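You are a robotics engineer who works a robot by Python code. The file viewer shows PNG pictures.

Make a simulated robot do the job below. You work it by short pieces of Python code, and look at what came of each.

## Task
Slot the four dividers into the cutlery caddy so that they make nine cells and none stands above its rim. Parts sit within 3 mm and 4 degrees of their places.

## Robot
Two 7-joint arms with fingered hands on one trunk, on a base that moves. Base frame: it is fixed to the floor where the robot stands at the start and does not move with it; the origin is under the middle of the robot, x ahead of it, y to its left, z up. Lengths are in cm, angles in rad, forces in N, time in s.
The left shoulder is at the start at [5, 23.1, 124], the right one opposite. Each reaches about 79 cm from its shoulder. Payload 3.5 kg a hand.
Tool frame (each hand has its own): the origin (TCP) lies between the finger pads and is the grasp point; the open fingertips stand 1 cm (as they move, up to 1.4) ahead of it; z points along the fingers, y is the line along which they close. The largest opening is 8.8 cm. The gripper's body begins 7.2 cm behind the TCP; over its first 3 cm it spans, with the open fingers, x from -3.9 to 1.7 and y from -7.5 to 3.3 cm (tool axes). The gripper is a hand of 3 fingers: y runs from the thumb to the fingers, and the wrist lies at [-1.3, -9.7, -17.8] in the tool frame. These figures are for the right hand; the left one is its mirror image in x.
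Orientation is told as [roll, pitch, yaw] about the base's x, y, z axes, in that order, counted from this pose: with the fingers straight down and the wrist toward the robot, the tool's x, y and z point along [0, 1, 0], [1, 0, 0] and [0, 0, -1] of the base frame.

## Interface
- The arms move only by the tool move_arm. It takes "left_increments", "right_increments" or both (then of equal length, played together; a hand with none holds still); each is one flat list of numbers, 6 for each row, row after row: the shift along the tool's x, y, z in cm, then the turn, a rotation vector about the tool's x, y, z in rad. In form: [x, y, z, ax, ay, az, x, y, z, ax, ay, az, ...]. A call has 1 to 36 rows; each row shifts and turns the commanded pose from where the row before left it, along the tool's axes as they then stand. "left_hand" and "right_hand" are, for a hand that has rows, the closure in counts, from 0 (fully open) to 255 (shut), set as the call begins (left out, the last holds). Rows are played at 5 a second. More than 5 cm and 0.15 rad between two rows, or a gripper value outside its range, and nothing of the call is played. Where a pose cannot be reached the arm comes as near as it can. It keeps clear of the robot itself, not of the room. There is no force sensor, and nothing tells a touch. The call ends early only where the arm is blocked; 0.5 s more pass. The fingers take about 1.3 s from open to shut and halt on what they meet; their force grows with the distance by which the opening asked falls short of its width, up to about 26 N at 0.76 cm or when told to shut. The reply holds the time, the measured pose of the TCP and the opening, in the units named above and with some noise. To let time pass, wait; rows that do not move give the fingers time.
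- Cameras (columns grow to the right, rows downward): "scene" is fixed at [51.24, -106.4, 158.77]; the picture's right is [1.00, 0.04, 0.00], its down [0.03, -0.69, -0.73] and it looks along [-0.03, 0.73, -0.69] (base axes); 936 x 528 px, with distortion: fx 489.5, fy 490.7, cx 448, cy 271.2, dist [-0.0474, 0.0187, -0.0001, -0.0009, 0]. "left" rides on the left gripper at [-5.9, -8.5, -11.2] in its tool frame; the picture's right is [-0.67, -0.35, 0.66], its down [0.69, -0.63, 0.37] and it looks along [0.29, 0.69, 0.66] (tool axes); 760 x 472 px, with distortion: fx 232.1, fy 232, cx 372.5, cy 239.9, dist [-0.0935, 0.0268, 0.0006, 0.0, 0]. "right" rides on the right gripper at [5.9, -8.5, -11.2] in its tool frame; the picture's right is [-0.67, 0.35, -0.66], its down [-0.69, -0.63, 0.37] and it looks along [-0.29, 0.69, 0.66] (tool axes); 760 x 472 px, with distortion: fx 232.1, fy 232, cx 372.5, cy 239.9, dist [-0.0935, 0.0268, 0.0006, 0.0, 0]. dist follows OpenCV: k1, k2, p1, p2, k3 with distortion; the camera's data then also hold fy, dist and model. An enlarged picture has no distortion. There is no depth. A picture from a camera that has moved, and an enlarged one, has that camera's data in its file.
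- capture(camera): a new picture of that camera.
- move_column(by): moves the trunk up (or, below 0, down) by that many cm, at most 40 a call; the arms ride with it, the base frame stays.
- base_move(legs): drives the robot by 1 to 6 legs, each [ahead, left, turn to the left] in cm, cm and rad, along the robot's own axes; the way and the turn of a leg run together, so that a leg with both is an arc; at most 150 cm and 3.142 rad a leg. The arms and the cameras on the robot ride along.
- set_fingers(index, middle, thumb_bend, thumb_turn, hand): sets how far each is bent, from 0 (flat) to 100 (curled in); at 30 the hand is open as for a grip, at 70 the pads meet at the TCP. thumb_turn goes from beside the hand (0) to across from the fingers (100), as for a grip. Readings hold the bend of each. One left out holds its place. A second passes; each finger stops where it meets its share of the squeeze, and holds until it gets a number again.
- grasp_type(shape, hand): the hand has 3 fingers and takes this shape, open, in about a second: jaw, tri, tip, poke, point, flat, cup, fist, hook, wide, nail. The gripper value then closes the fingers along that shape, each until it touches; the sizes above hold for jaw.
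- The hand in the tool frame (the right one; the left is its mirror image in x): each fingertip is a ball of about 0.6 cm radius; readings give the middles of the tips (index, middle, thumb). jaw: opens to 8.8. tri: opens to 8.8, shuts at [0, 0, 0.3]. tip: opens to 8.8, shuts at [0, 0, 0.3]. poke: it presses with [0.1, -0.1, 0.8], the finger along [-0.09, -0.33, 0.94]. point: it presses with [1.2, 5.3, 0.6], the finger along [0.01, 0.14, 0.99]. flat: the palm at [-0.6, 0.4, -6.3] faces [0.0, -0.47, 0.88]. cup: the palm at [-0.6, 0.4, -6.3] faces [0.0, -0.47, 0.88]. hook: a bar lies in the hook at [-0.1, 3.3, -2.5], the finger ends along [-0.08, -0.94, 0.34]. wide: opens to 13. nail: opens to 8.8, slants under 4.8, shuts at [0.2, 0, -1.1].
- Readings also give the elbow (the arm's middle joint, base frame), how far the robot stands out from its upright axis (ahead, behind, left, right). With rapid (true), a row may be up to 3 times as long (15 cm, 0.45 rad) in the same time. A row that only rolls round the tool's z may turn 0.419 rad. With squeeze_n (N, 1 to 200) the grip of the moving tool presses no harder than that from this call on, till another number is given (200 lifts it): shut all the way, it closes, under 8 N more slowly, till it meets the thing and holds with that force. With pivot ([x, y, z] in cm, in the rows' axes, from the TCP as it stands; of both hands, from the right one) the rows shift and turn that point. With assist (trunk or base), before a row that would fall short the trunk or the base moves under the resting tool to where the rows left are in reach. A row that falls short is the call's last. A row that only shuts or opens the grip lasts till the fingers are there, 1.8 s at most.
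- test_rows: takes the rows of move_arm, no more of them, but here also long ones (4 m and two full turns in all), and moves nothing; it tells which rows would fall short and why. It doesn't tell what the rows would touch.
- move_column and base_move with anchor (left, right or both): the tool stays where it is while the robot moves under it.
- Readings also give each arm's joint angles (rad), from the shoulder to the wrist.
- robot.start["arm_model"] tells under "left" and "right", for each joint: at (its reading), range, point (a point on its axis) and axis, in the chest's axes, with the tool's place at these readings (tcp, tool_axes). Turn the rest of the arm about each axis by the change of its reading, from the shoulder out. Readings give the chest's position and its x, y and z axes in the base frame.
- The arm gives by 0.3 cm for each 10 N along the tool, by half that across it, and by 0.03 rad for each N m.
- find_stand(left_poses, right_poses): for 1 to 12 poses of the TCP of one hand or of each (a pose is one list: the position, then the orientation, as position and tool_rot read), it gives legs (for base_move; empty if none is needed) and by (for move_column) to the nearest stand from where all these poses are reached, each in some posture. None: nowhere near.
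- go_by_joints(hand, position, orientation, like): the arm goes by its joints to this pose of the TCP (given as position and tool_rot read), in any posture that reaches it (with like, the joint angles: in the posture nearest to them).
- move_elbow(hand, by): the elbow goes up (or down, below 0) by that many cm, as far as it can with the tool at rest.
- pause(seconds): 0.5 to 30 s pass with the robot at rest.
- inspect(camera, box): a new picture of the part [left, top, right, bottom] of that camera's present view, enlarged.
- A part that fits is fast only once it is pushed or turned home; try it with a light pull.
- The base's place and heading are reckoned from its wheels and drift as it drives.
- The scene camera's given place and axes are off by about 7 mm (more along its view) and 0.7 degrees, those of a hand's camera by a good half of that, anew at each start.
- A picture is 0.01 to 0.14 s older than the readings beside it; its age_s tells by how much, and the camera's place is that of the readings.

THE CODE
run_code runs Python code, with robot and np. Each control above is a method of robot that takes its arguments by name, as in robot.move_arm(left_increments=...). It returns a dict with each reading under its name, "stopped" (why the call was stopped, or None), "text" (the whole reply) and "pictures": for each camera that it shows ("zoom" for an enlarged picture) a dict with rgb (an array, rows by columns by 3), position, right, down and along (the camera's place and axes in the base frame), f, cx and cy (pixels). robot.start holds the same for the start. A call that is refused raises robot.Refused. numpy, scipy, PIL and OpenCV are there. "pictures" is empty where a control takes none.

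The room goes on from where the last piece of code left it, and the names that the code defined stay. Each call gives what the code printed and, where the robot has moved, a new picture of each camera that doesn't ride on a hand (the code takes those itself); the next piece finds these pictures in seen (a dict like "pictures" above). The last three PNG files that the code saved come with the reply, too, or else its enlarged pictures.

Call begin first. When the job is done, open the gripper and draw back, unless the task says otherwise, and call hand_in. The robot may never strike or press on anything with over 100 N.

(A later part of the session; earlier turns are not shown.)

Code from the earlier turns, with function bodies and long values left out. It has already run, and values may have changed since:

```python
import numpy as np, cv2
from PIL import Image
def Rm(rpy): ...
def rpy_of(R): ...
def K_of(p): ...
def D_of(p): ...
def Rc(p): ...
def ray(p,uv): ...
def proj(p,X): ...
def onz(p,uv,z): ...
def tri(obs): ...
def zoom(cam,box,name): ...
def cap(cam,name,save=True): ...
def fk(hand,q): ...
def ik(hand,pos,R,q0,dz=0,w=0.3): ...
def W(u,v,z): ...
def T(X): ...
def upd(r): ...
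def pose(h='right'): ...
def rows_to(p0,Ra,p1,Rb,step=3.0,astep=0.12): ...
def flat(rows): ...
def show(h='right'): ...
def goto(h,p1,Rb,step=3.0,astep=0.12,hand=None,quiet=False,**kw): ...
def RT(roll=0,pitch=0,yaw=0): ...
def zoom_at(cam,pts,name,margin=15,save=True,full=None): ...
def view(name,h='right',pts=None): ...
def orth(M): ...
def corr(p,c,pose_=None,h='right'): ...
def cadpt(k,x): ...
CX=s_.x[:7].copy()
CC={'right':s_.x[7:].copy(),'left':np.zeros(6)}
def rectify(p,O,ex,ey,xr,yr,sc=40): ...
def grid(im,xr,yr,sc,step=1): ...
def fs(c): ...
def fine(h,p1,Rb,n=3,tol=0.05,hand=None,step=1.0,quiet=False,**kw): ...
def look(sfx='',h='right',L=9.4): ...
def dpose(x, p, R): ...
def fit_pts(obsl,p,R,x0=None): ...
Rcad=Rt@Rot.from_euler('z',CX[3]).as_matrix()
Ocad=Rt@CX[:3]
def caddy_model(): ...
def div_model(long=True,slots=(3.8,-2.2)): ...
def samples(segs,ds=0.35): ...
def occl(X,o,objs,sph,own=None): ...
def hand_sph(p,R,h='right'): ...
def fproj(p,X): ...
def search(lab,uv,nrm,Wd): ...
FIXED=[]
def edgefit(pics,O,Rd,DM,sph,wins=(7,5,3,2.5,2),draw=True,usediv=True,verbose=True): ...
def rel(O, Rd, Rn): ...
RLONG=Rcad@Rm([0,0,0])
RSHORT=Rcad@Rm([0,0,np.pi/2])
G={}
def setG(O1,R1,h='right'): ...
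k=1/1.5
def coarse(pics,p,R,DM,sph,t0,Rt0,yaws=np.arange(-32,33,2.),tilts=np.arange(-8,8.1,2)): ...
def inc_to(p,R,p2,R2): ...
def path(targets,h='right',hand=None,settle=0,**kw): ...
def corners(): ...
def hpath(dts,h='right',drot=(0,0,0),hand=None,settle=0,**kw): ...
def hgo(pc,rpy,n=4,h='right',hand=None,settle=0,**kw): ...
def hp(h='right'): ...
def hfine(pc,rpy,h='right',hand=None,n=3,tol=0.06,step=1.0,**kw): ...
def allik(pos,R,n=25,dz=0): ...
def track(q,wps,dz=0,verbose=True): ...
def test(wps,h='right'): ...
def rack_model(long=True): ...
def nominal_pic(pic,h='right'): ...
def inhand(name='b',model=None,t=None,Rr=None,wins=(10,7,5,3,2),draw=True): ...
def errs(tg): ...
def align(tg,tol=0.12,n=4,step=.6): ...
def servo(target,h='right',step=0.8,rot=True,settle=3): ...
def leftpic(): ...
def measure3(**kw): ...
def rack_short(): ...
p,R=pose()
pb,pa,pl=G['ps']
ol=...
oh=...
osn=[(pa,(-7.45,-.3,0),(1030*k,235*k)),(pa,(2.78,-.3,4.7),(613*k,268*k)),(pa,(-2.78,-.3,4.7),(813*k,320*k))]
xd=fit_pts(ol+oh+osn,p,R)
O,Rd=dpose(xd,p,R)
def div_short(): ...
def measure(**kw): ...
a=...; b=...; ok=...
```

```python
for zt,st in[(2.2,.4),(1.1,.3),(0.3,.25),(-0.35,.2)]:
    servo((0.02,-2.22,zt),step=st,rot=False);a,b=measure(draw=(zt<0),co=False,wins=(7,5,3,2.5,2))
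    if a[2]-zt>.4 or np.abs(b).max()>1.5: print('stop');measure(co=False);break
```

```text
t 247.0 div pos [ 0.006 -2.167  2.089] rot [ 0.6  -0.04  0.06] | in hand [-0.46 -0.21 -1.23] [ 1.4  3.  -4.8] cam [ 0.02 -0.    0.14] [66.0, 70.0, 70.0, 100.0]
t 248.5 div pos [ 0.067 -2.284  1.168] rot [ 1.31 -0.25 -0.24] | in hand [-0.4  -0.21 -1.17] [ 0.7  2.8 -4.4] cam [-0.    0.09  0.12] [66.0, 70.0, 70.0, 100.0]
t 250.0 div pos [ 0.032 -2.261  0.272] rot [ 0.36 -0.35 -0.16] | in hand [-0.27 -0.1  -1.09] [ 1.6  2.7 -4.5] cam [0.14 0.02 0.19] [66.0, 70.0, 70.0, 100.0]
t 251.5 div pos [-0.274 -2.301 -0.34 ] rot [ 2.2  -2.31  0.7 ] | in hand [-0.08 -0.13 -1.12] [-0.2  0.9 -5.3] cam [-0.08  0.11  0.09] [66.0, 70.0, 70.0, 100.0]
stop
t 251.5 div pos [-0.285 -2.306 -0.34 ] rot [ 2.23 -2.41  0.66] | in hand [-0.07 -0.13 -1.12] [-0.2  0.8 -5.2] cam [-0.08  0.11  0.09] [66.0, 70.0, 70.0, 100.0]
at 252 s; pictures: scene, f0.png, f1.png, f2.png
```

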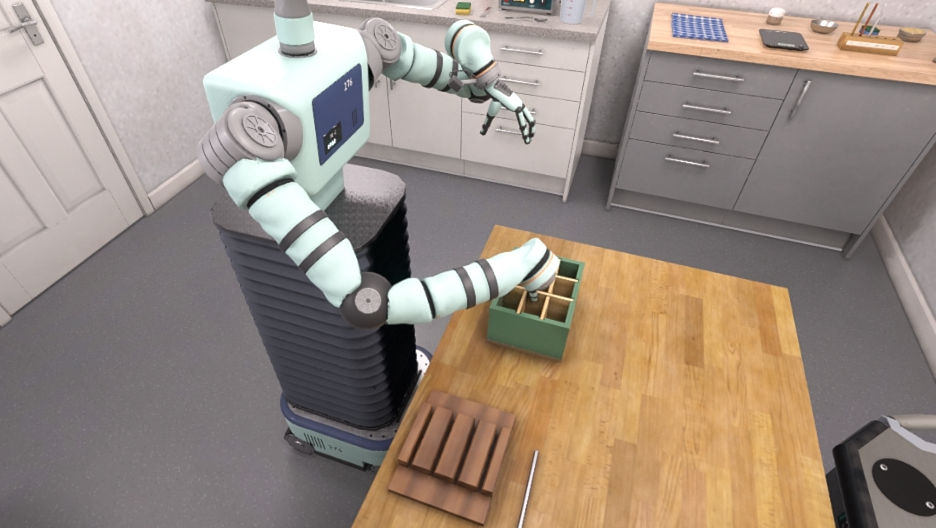

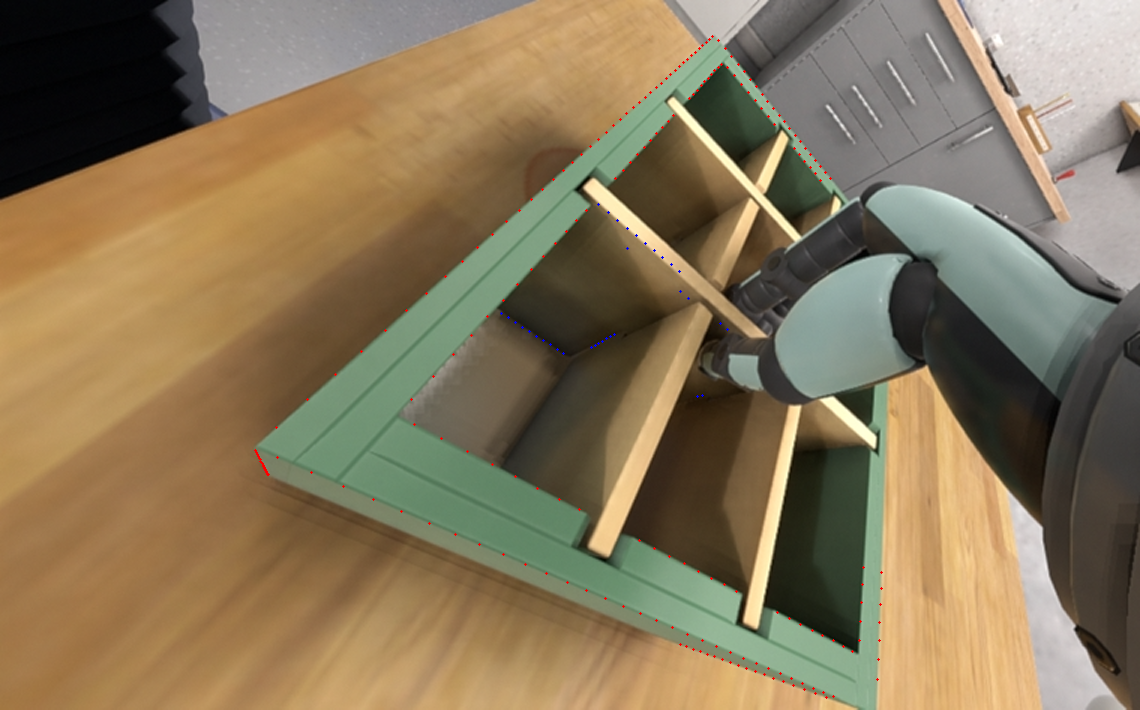

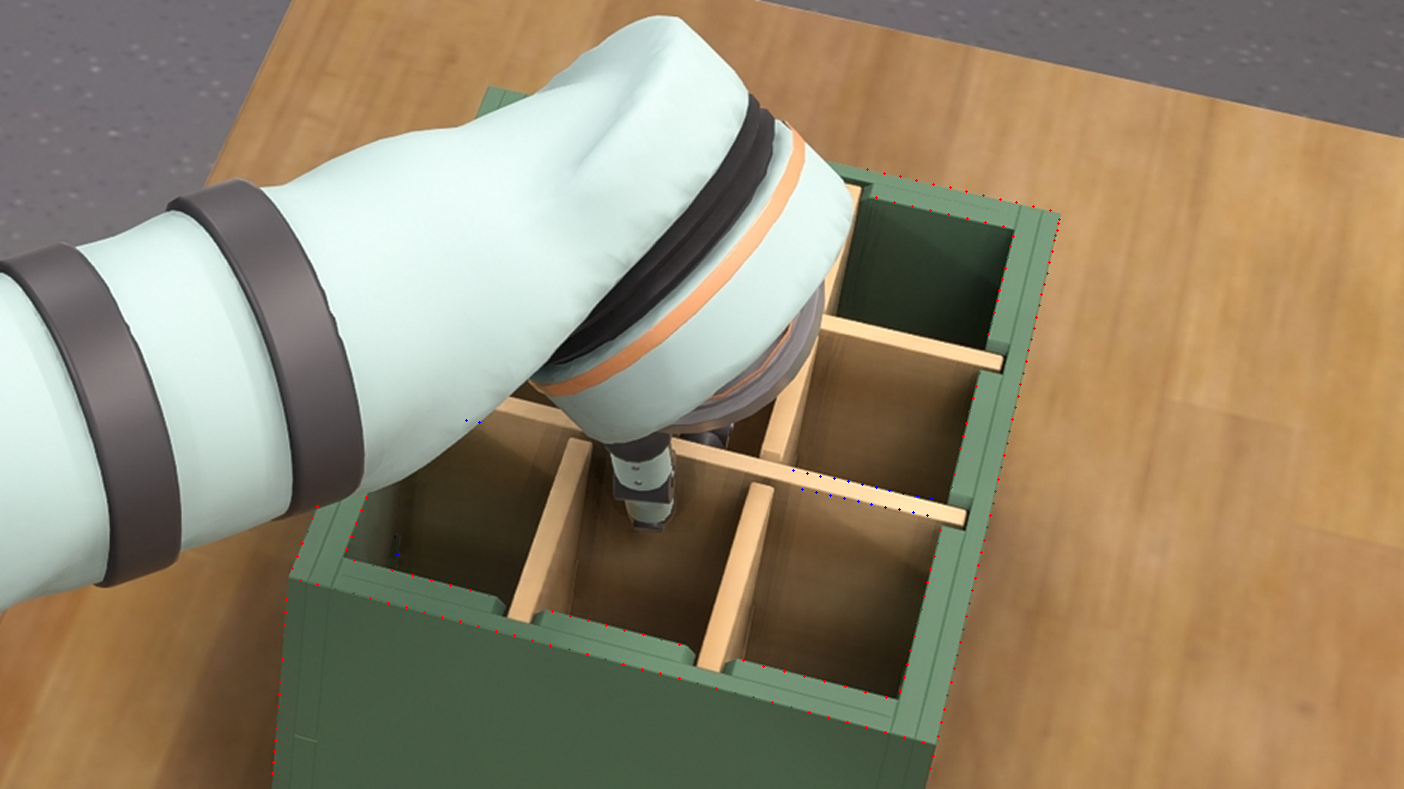

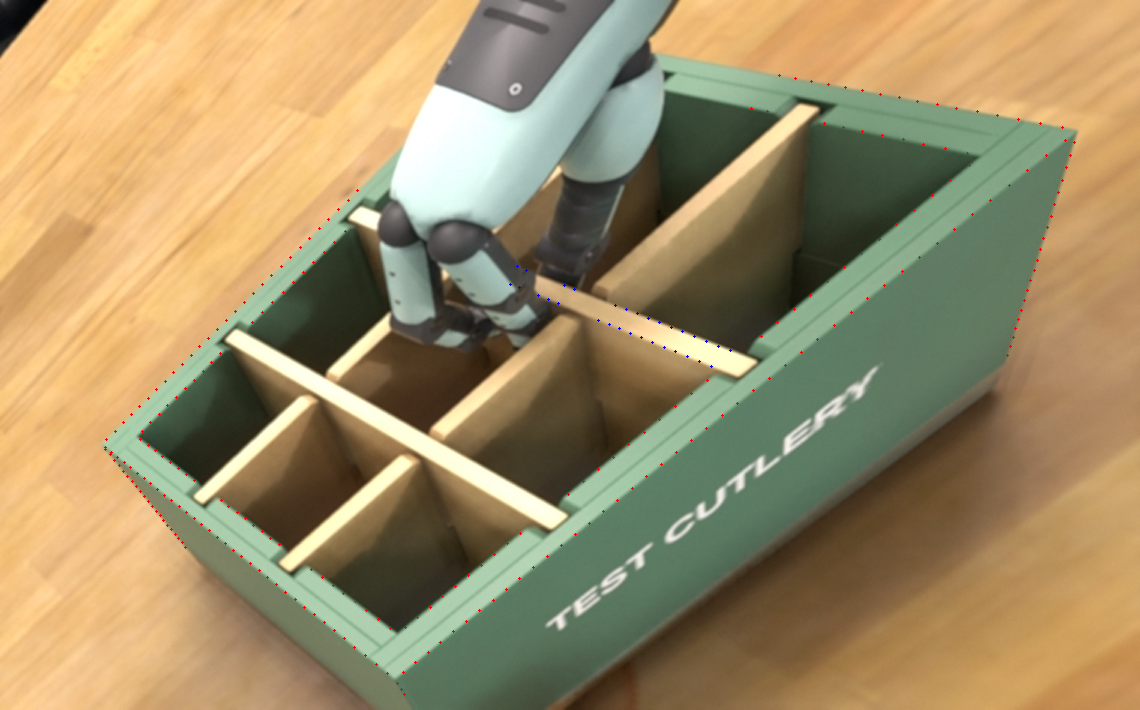

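```python
r=upd(robot.move_arm(right_increments=[0]*6*3,right_hand=218));print(r['right_finger_gap'])
hpath([(0,0,z) for z in(.7,1.5,2.5,4,6,9,12)],settle=1)
goto('right',W(78,-18,101),RT(),step=3);upd(robot.pause(seconds=1.2))
cp=[cadpt(k_,CX) for k_ in('oNL','oFL','oFR','oNR')]
zr=zoom_at('right',cp,'fr',margin=6);zl=zoom_at('left',cp,'fl',margin=6);zs=zoom_at('scene',cp,'fs',margin=6)
```

```text
1.1
right t 258.3 uvz [ 78.01  -18.228 100.91 ] rpy(table) [ 0.003 -0.006  0.002] gap 1.09 stop None q [1.072, 0.611, -0.77, 1.747, 1.236, -1.95, 1.67] chestz 121.13
at 260 s; pictures: scene, fr.png, fl.png, fs.png
```

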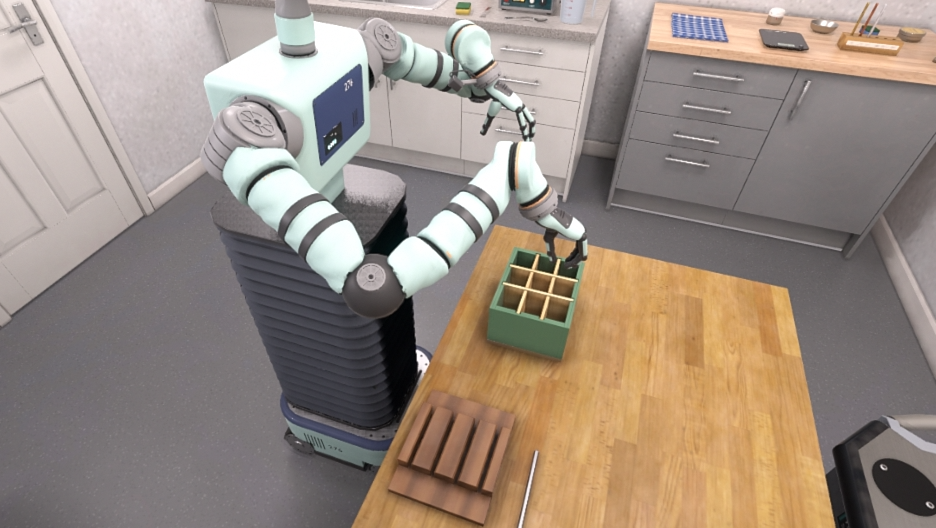

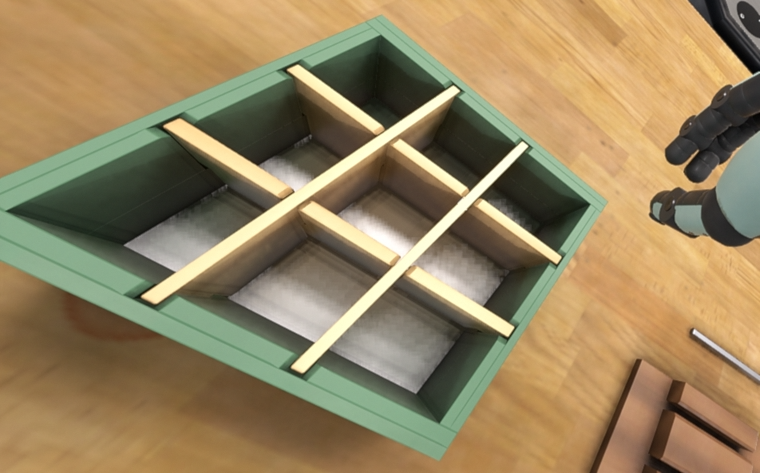

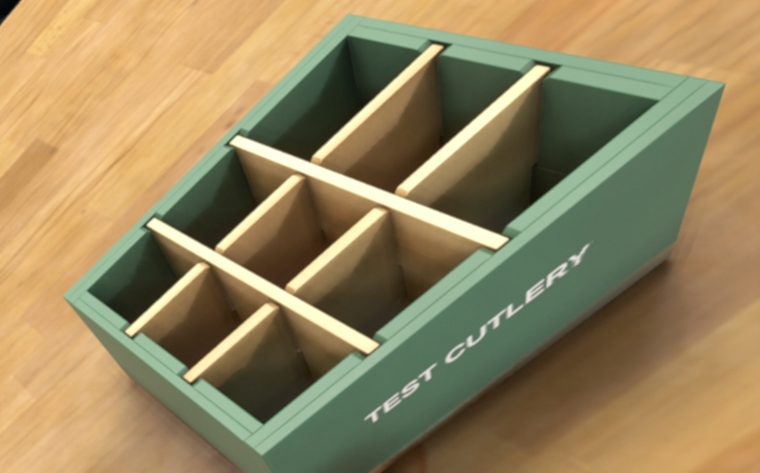

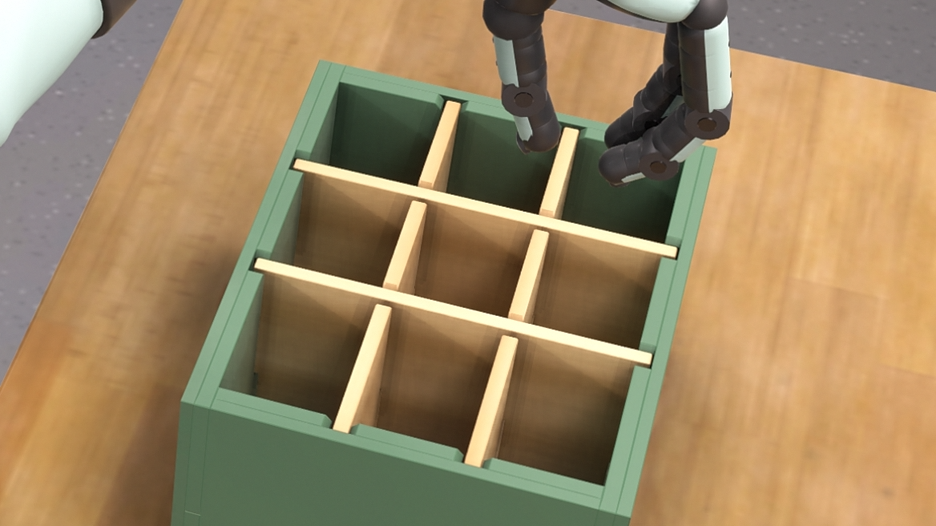

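```python
FIXED_=list(FIXED);FIXED.clear()
p,R=pose();pics=[(corr(zr,CC['right']),(.2,.005)),(corr(zs,CC['scene']),(.2,.002)),(corr(zl,CC['left']),(.2,.005))]
def topmodel(long):
    iv=[(-8.7,-3.0),(-1.4,3.0),(4.6,8.7)] if long else [(-6.8,-3),(-1.8,1.8),(3,6.8)]
    segs=[((a,y,0),(b,y,0)) for a,b in iv for y in(-.3,.3)]
    L=9.45 if long else 7.45
    segs+=[((s*L,-.15,0),(s*L,.15,0)) for s in(1,-1)]
    return segs,[]
for n,pos,Rn,lg in[('long far',(2.4,0,-.15),RLONG,True),('long near',(-2.4,0,-.15),RLONG,True),('short left',(0,3.76,-.15),RSHORT,False),('short right',(0,-2.22,-.15),RSHORT,False)]:
    O1,R1,ps_,x=edgefit(pics,Ocad+Rcad@np.array(pos),Rn,topmodel(lg),hand_sph(p,R),wins=(5,4,3,2),draw=True,verbose=False)
    L=9.4 if lg else 7.4
    print(n,*rel(O1,R1,Rn),'end heights',[round(float(((O1+R1@np.array([s*L,0,0])-Ocad)@Rcad)[2]),2) for s in(1,-1)])
# caddy/rack displacement since the start
a=robot.start['pictures']['scene'];b=cap('scene','_e',False)
Image.fromarray(cv2.resize(np.hstack([a['rgb'][230:528,370:620],b['rgb'][230:528,370:620]]),None,fx=2,fy=2,interpolation=cv2.INTER_CUBIC)).save('cmp.png')
```

```text
long far [ 2.438  0.171 -0.114] [-0.01  -3.473 -0.092] end heights [-0.11, -0.11]
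long near [-2.336 -0.741 -0.131] [-0.036 -2.705 -0.031] end heights [-0.14, -0.13]
short left [-0.095  3.751 -0.135] [-0.484  0.004  0.001] end heights [-0.13, -0.14]
short right [-0.001 -2.186 -0.129] [-0.545  0.014  0.014] end heights [-0.13, -0.13]
at 260 s; pictures: f1.png, f2.png, cmp.png
```

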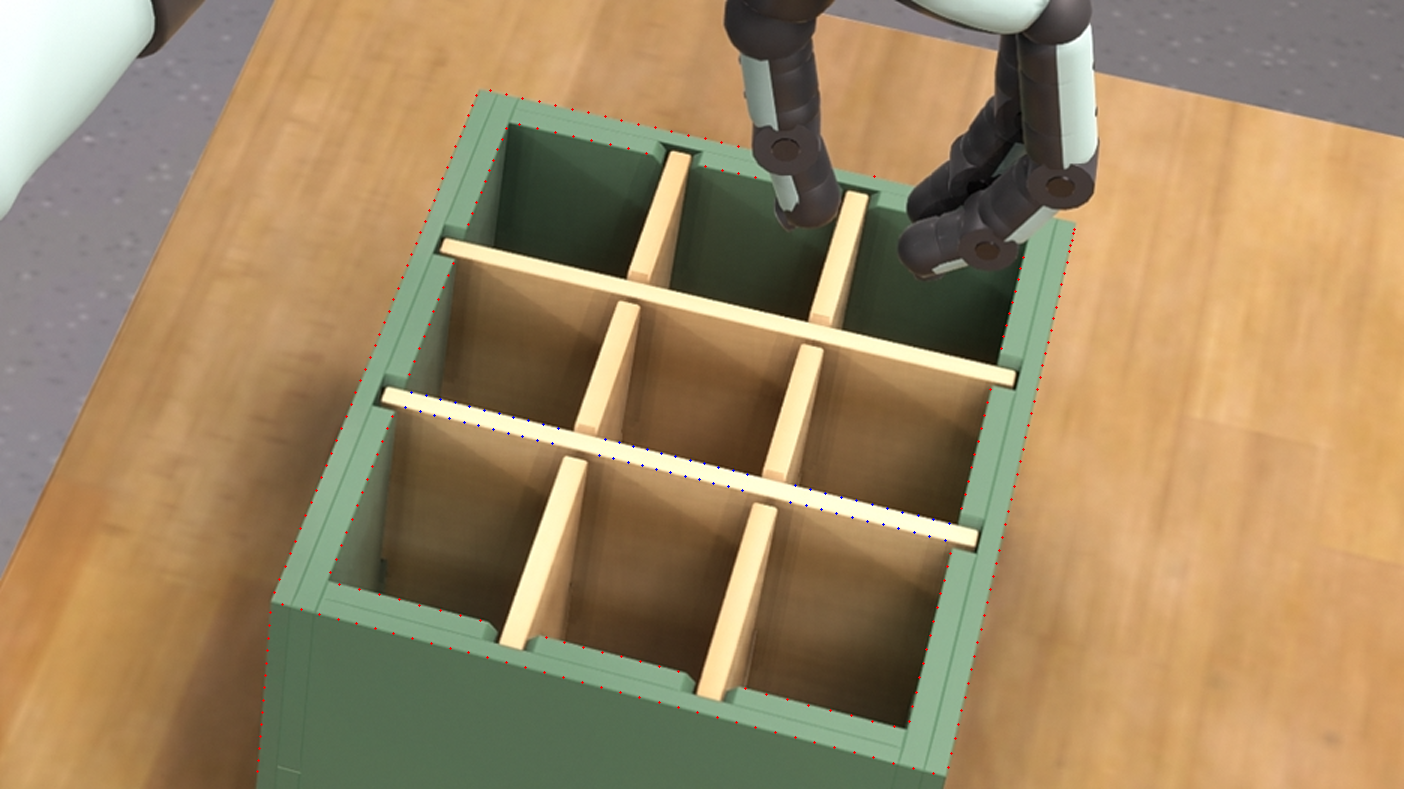

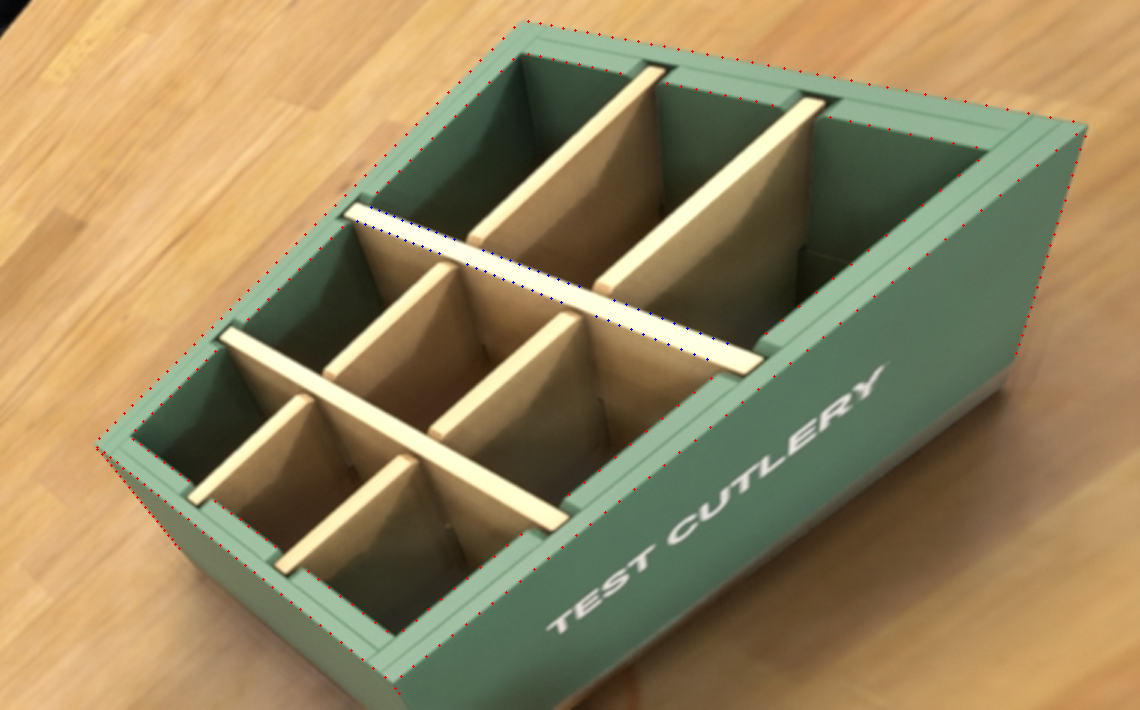

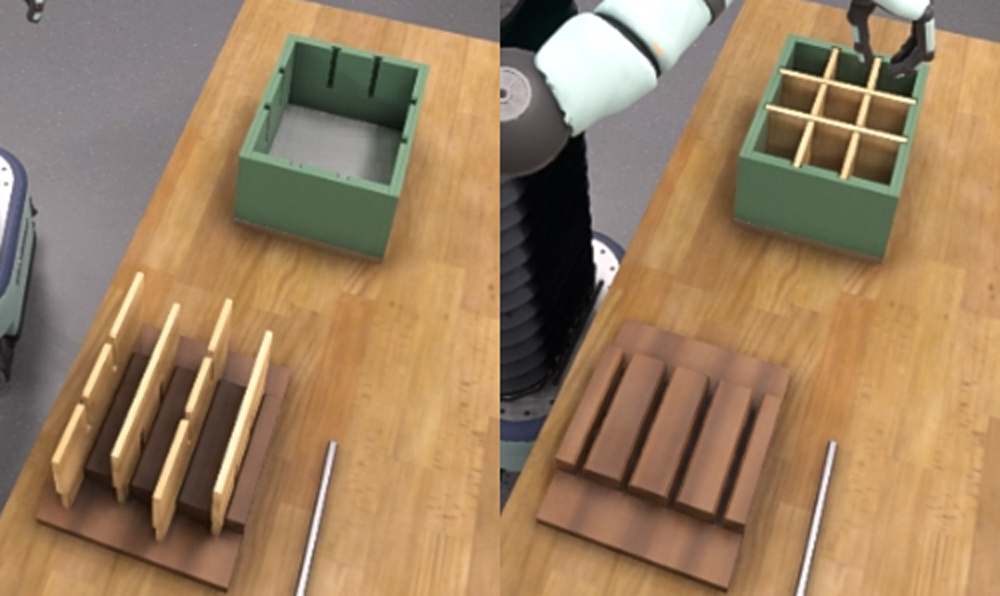

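```python
p0,Ra=pose();print(robot.test_rows(right_increments=flat(rows_to(p0,Ra,W(64,-48,108),RT(),4)))['text'])
goto('right',W(64,-48,108),RT(),step=3.5,hand=0)
r=upd(robot.pause(seconds=2));print(r['right_finger_gap'],r['left_finger_gap'],T(r['left_position']))
zoom_at('scene',cp+[cadpt('bNR',CX)],'fs',margin=8)
```

```text
every row is in reach
right fingertips at the last pose, as now bent (base frame): [[48.5, -64.2, 107.6], [48.2, -65.5, 107.6], [45.8, -64.1, 107.7]]
right t 262.0 uvz [ 64.166 -47.93  108.11 ] rpy(table) [ 0.004  0.005 -0.001] gap 8.69 stop None q [0.093, 1.443, 0.246, 2.18, 1.707, -1.592, 1.112] chestz 121.11
8.69 8.74 [ 59.817   9.983 107.9  ]
at 264 s; pictures: scene, fs.png
```

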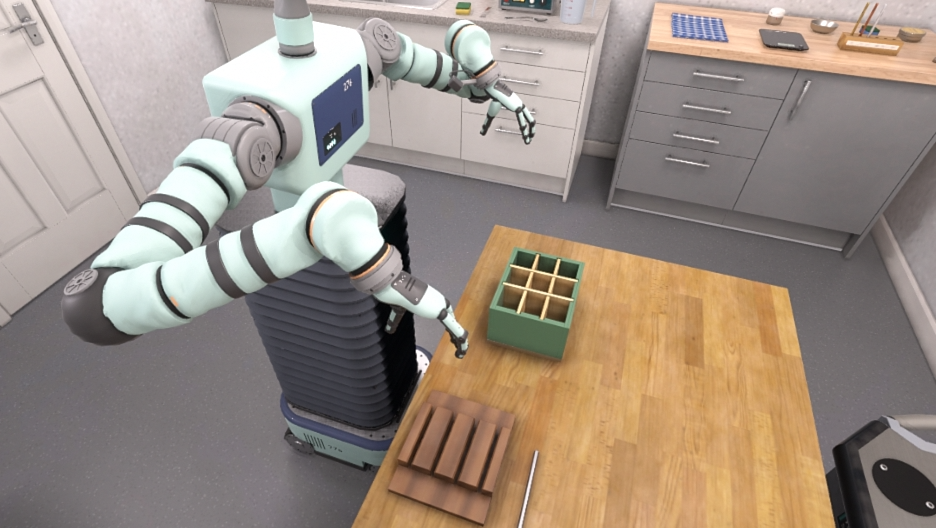

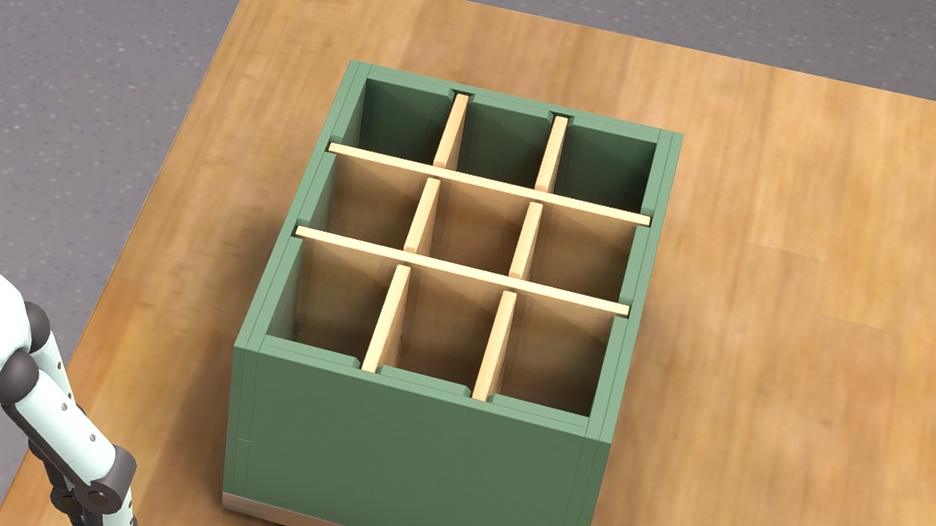

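Request:
hand_in()

```text
Handed in.
```

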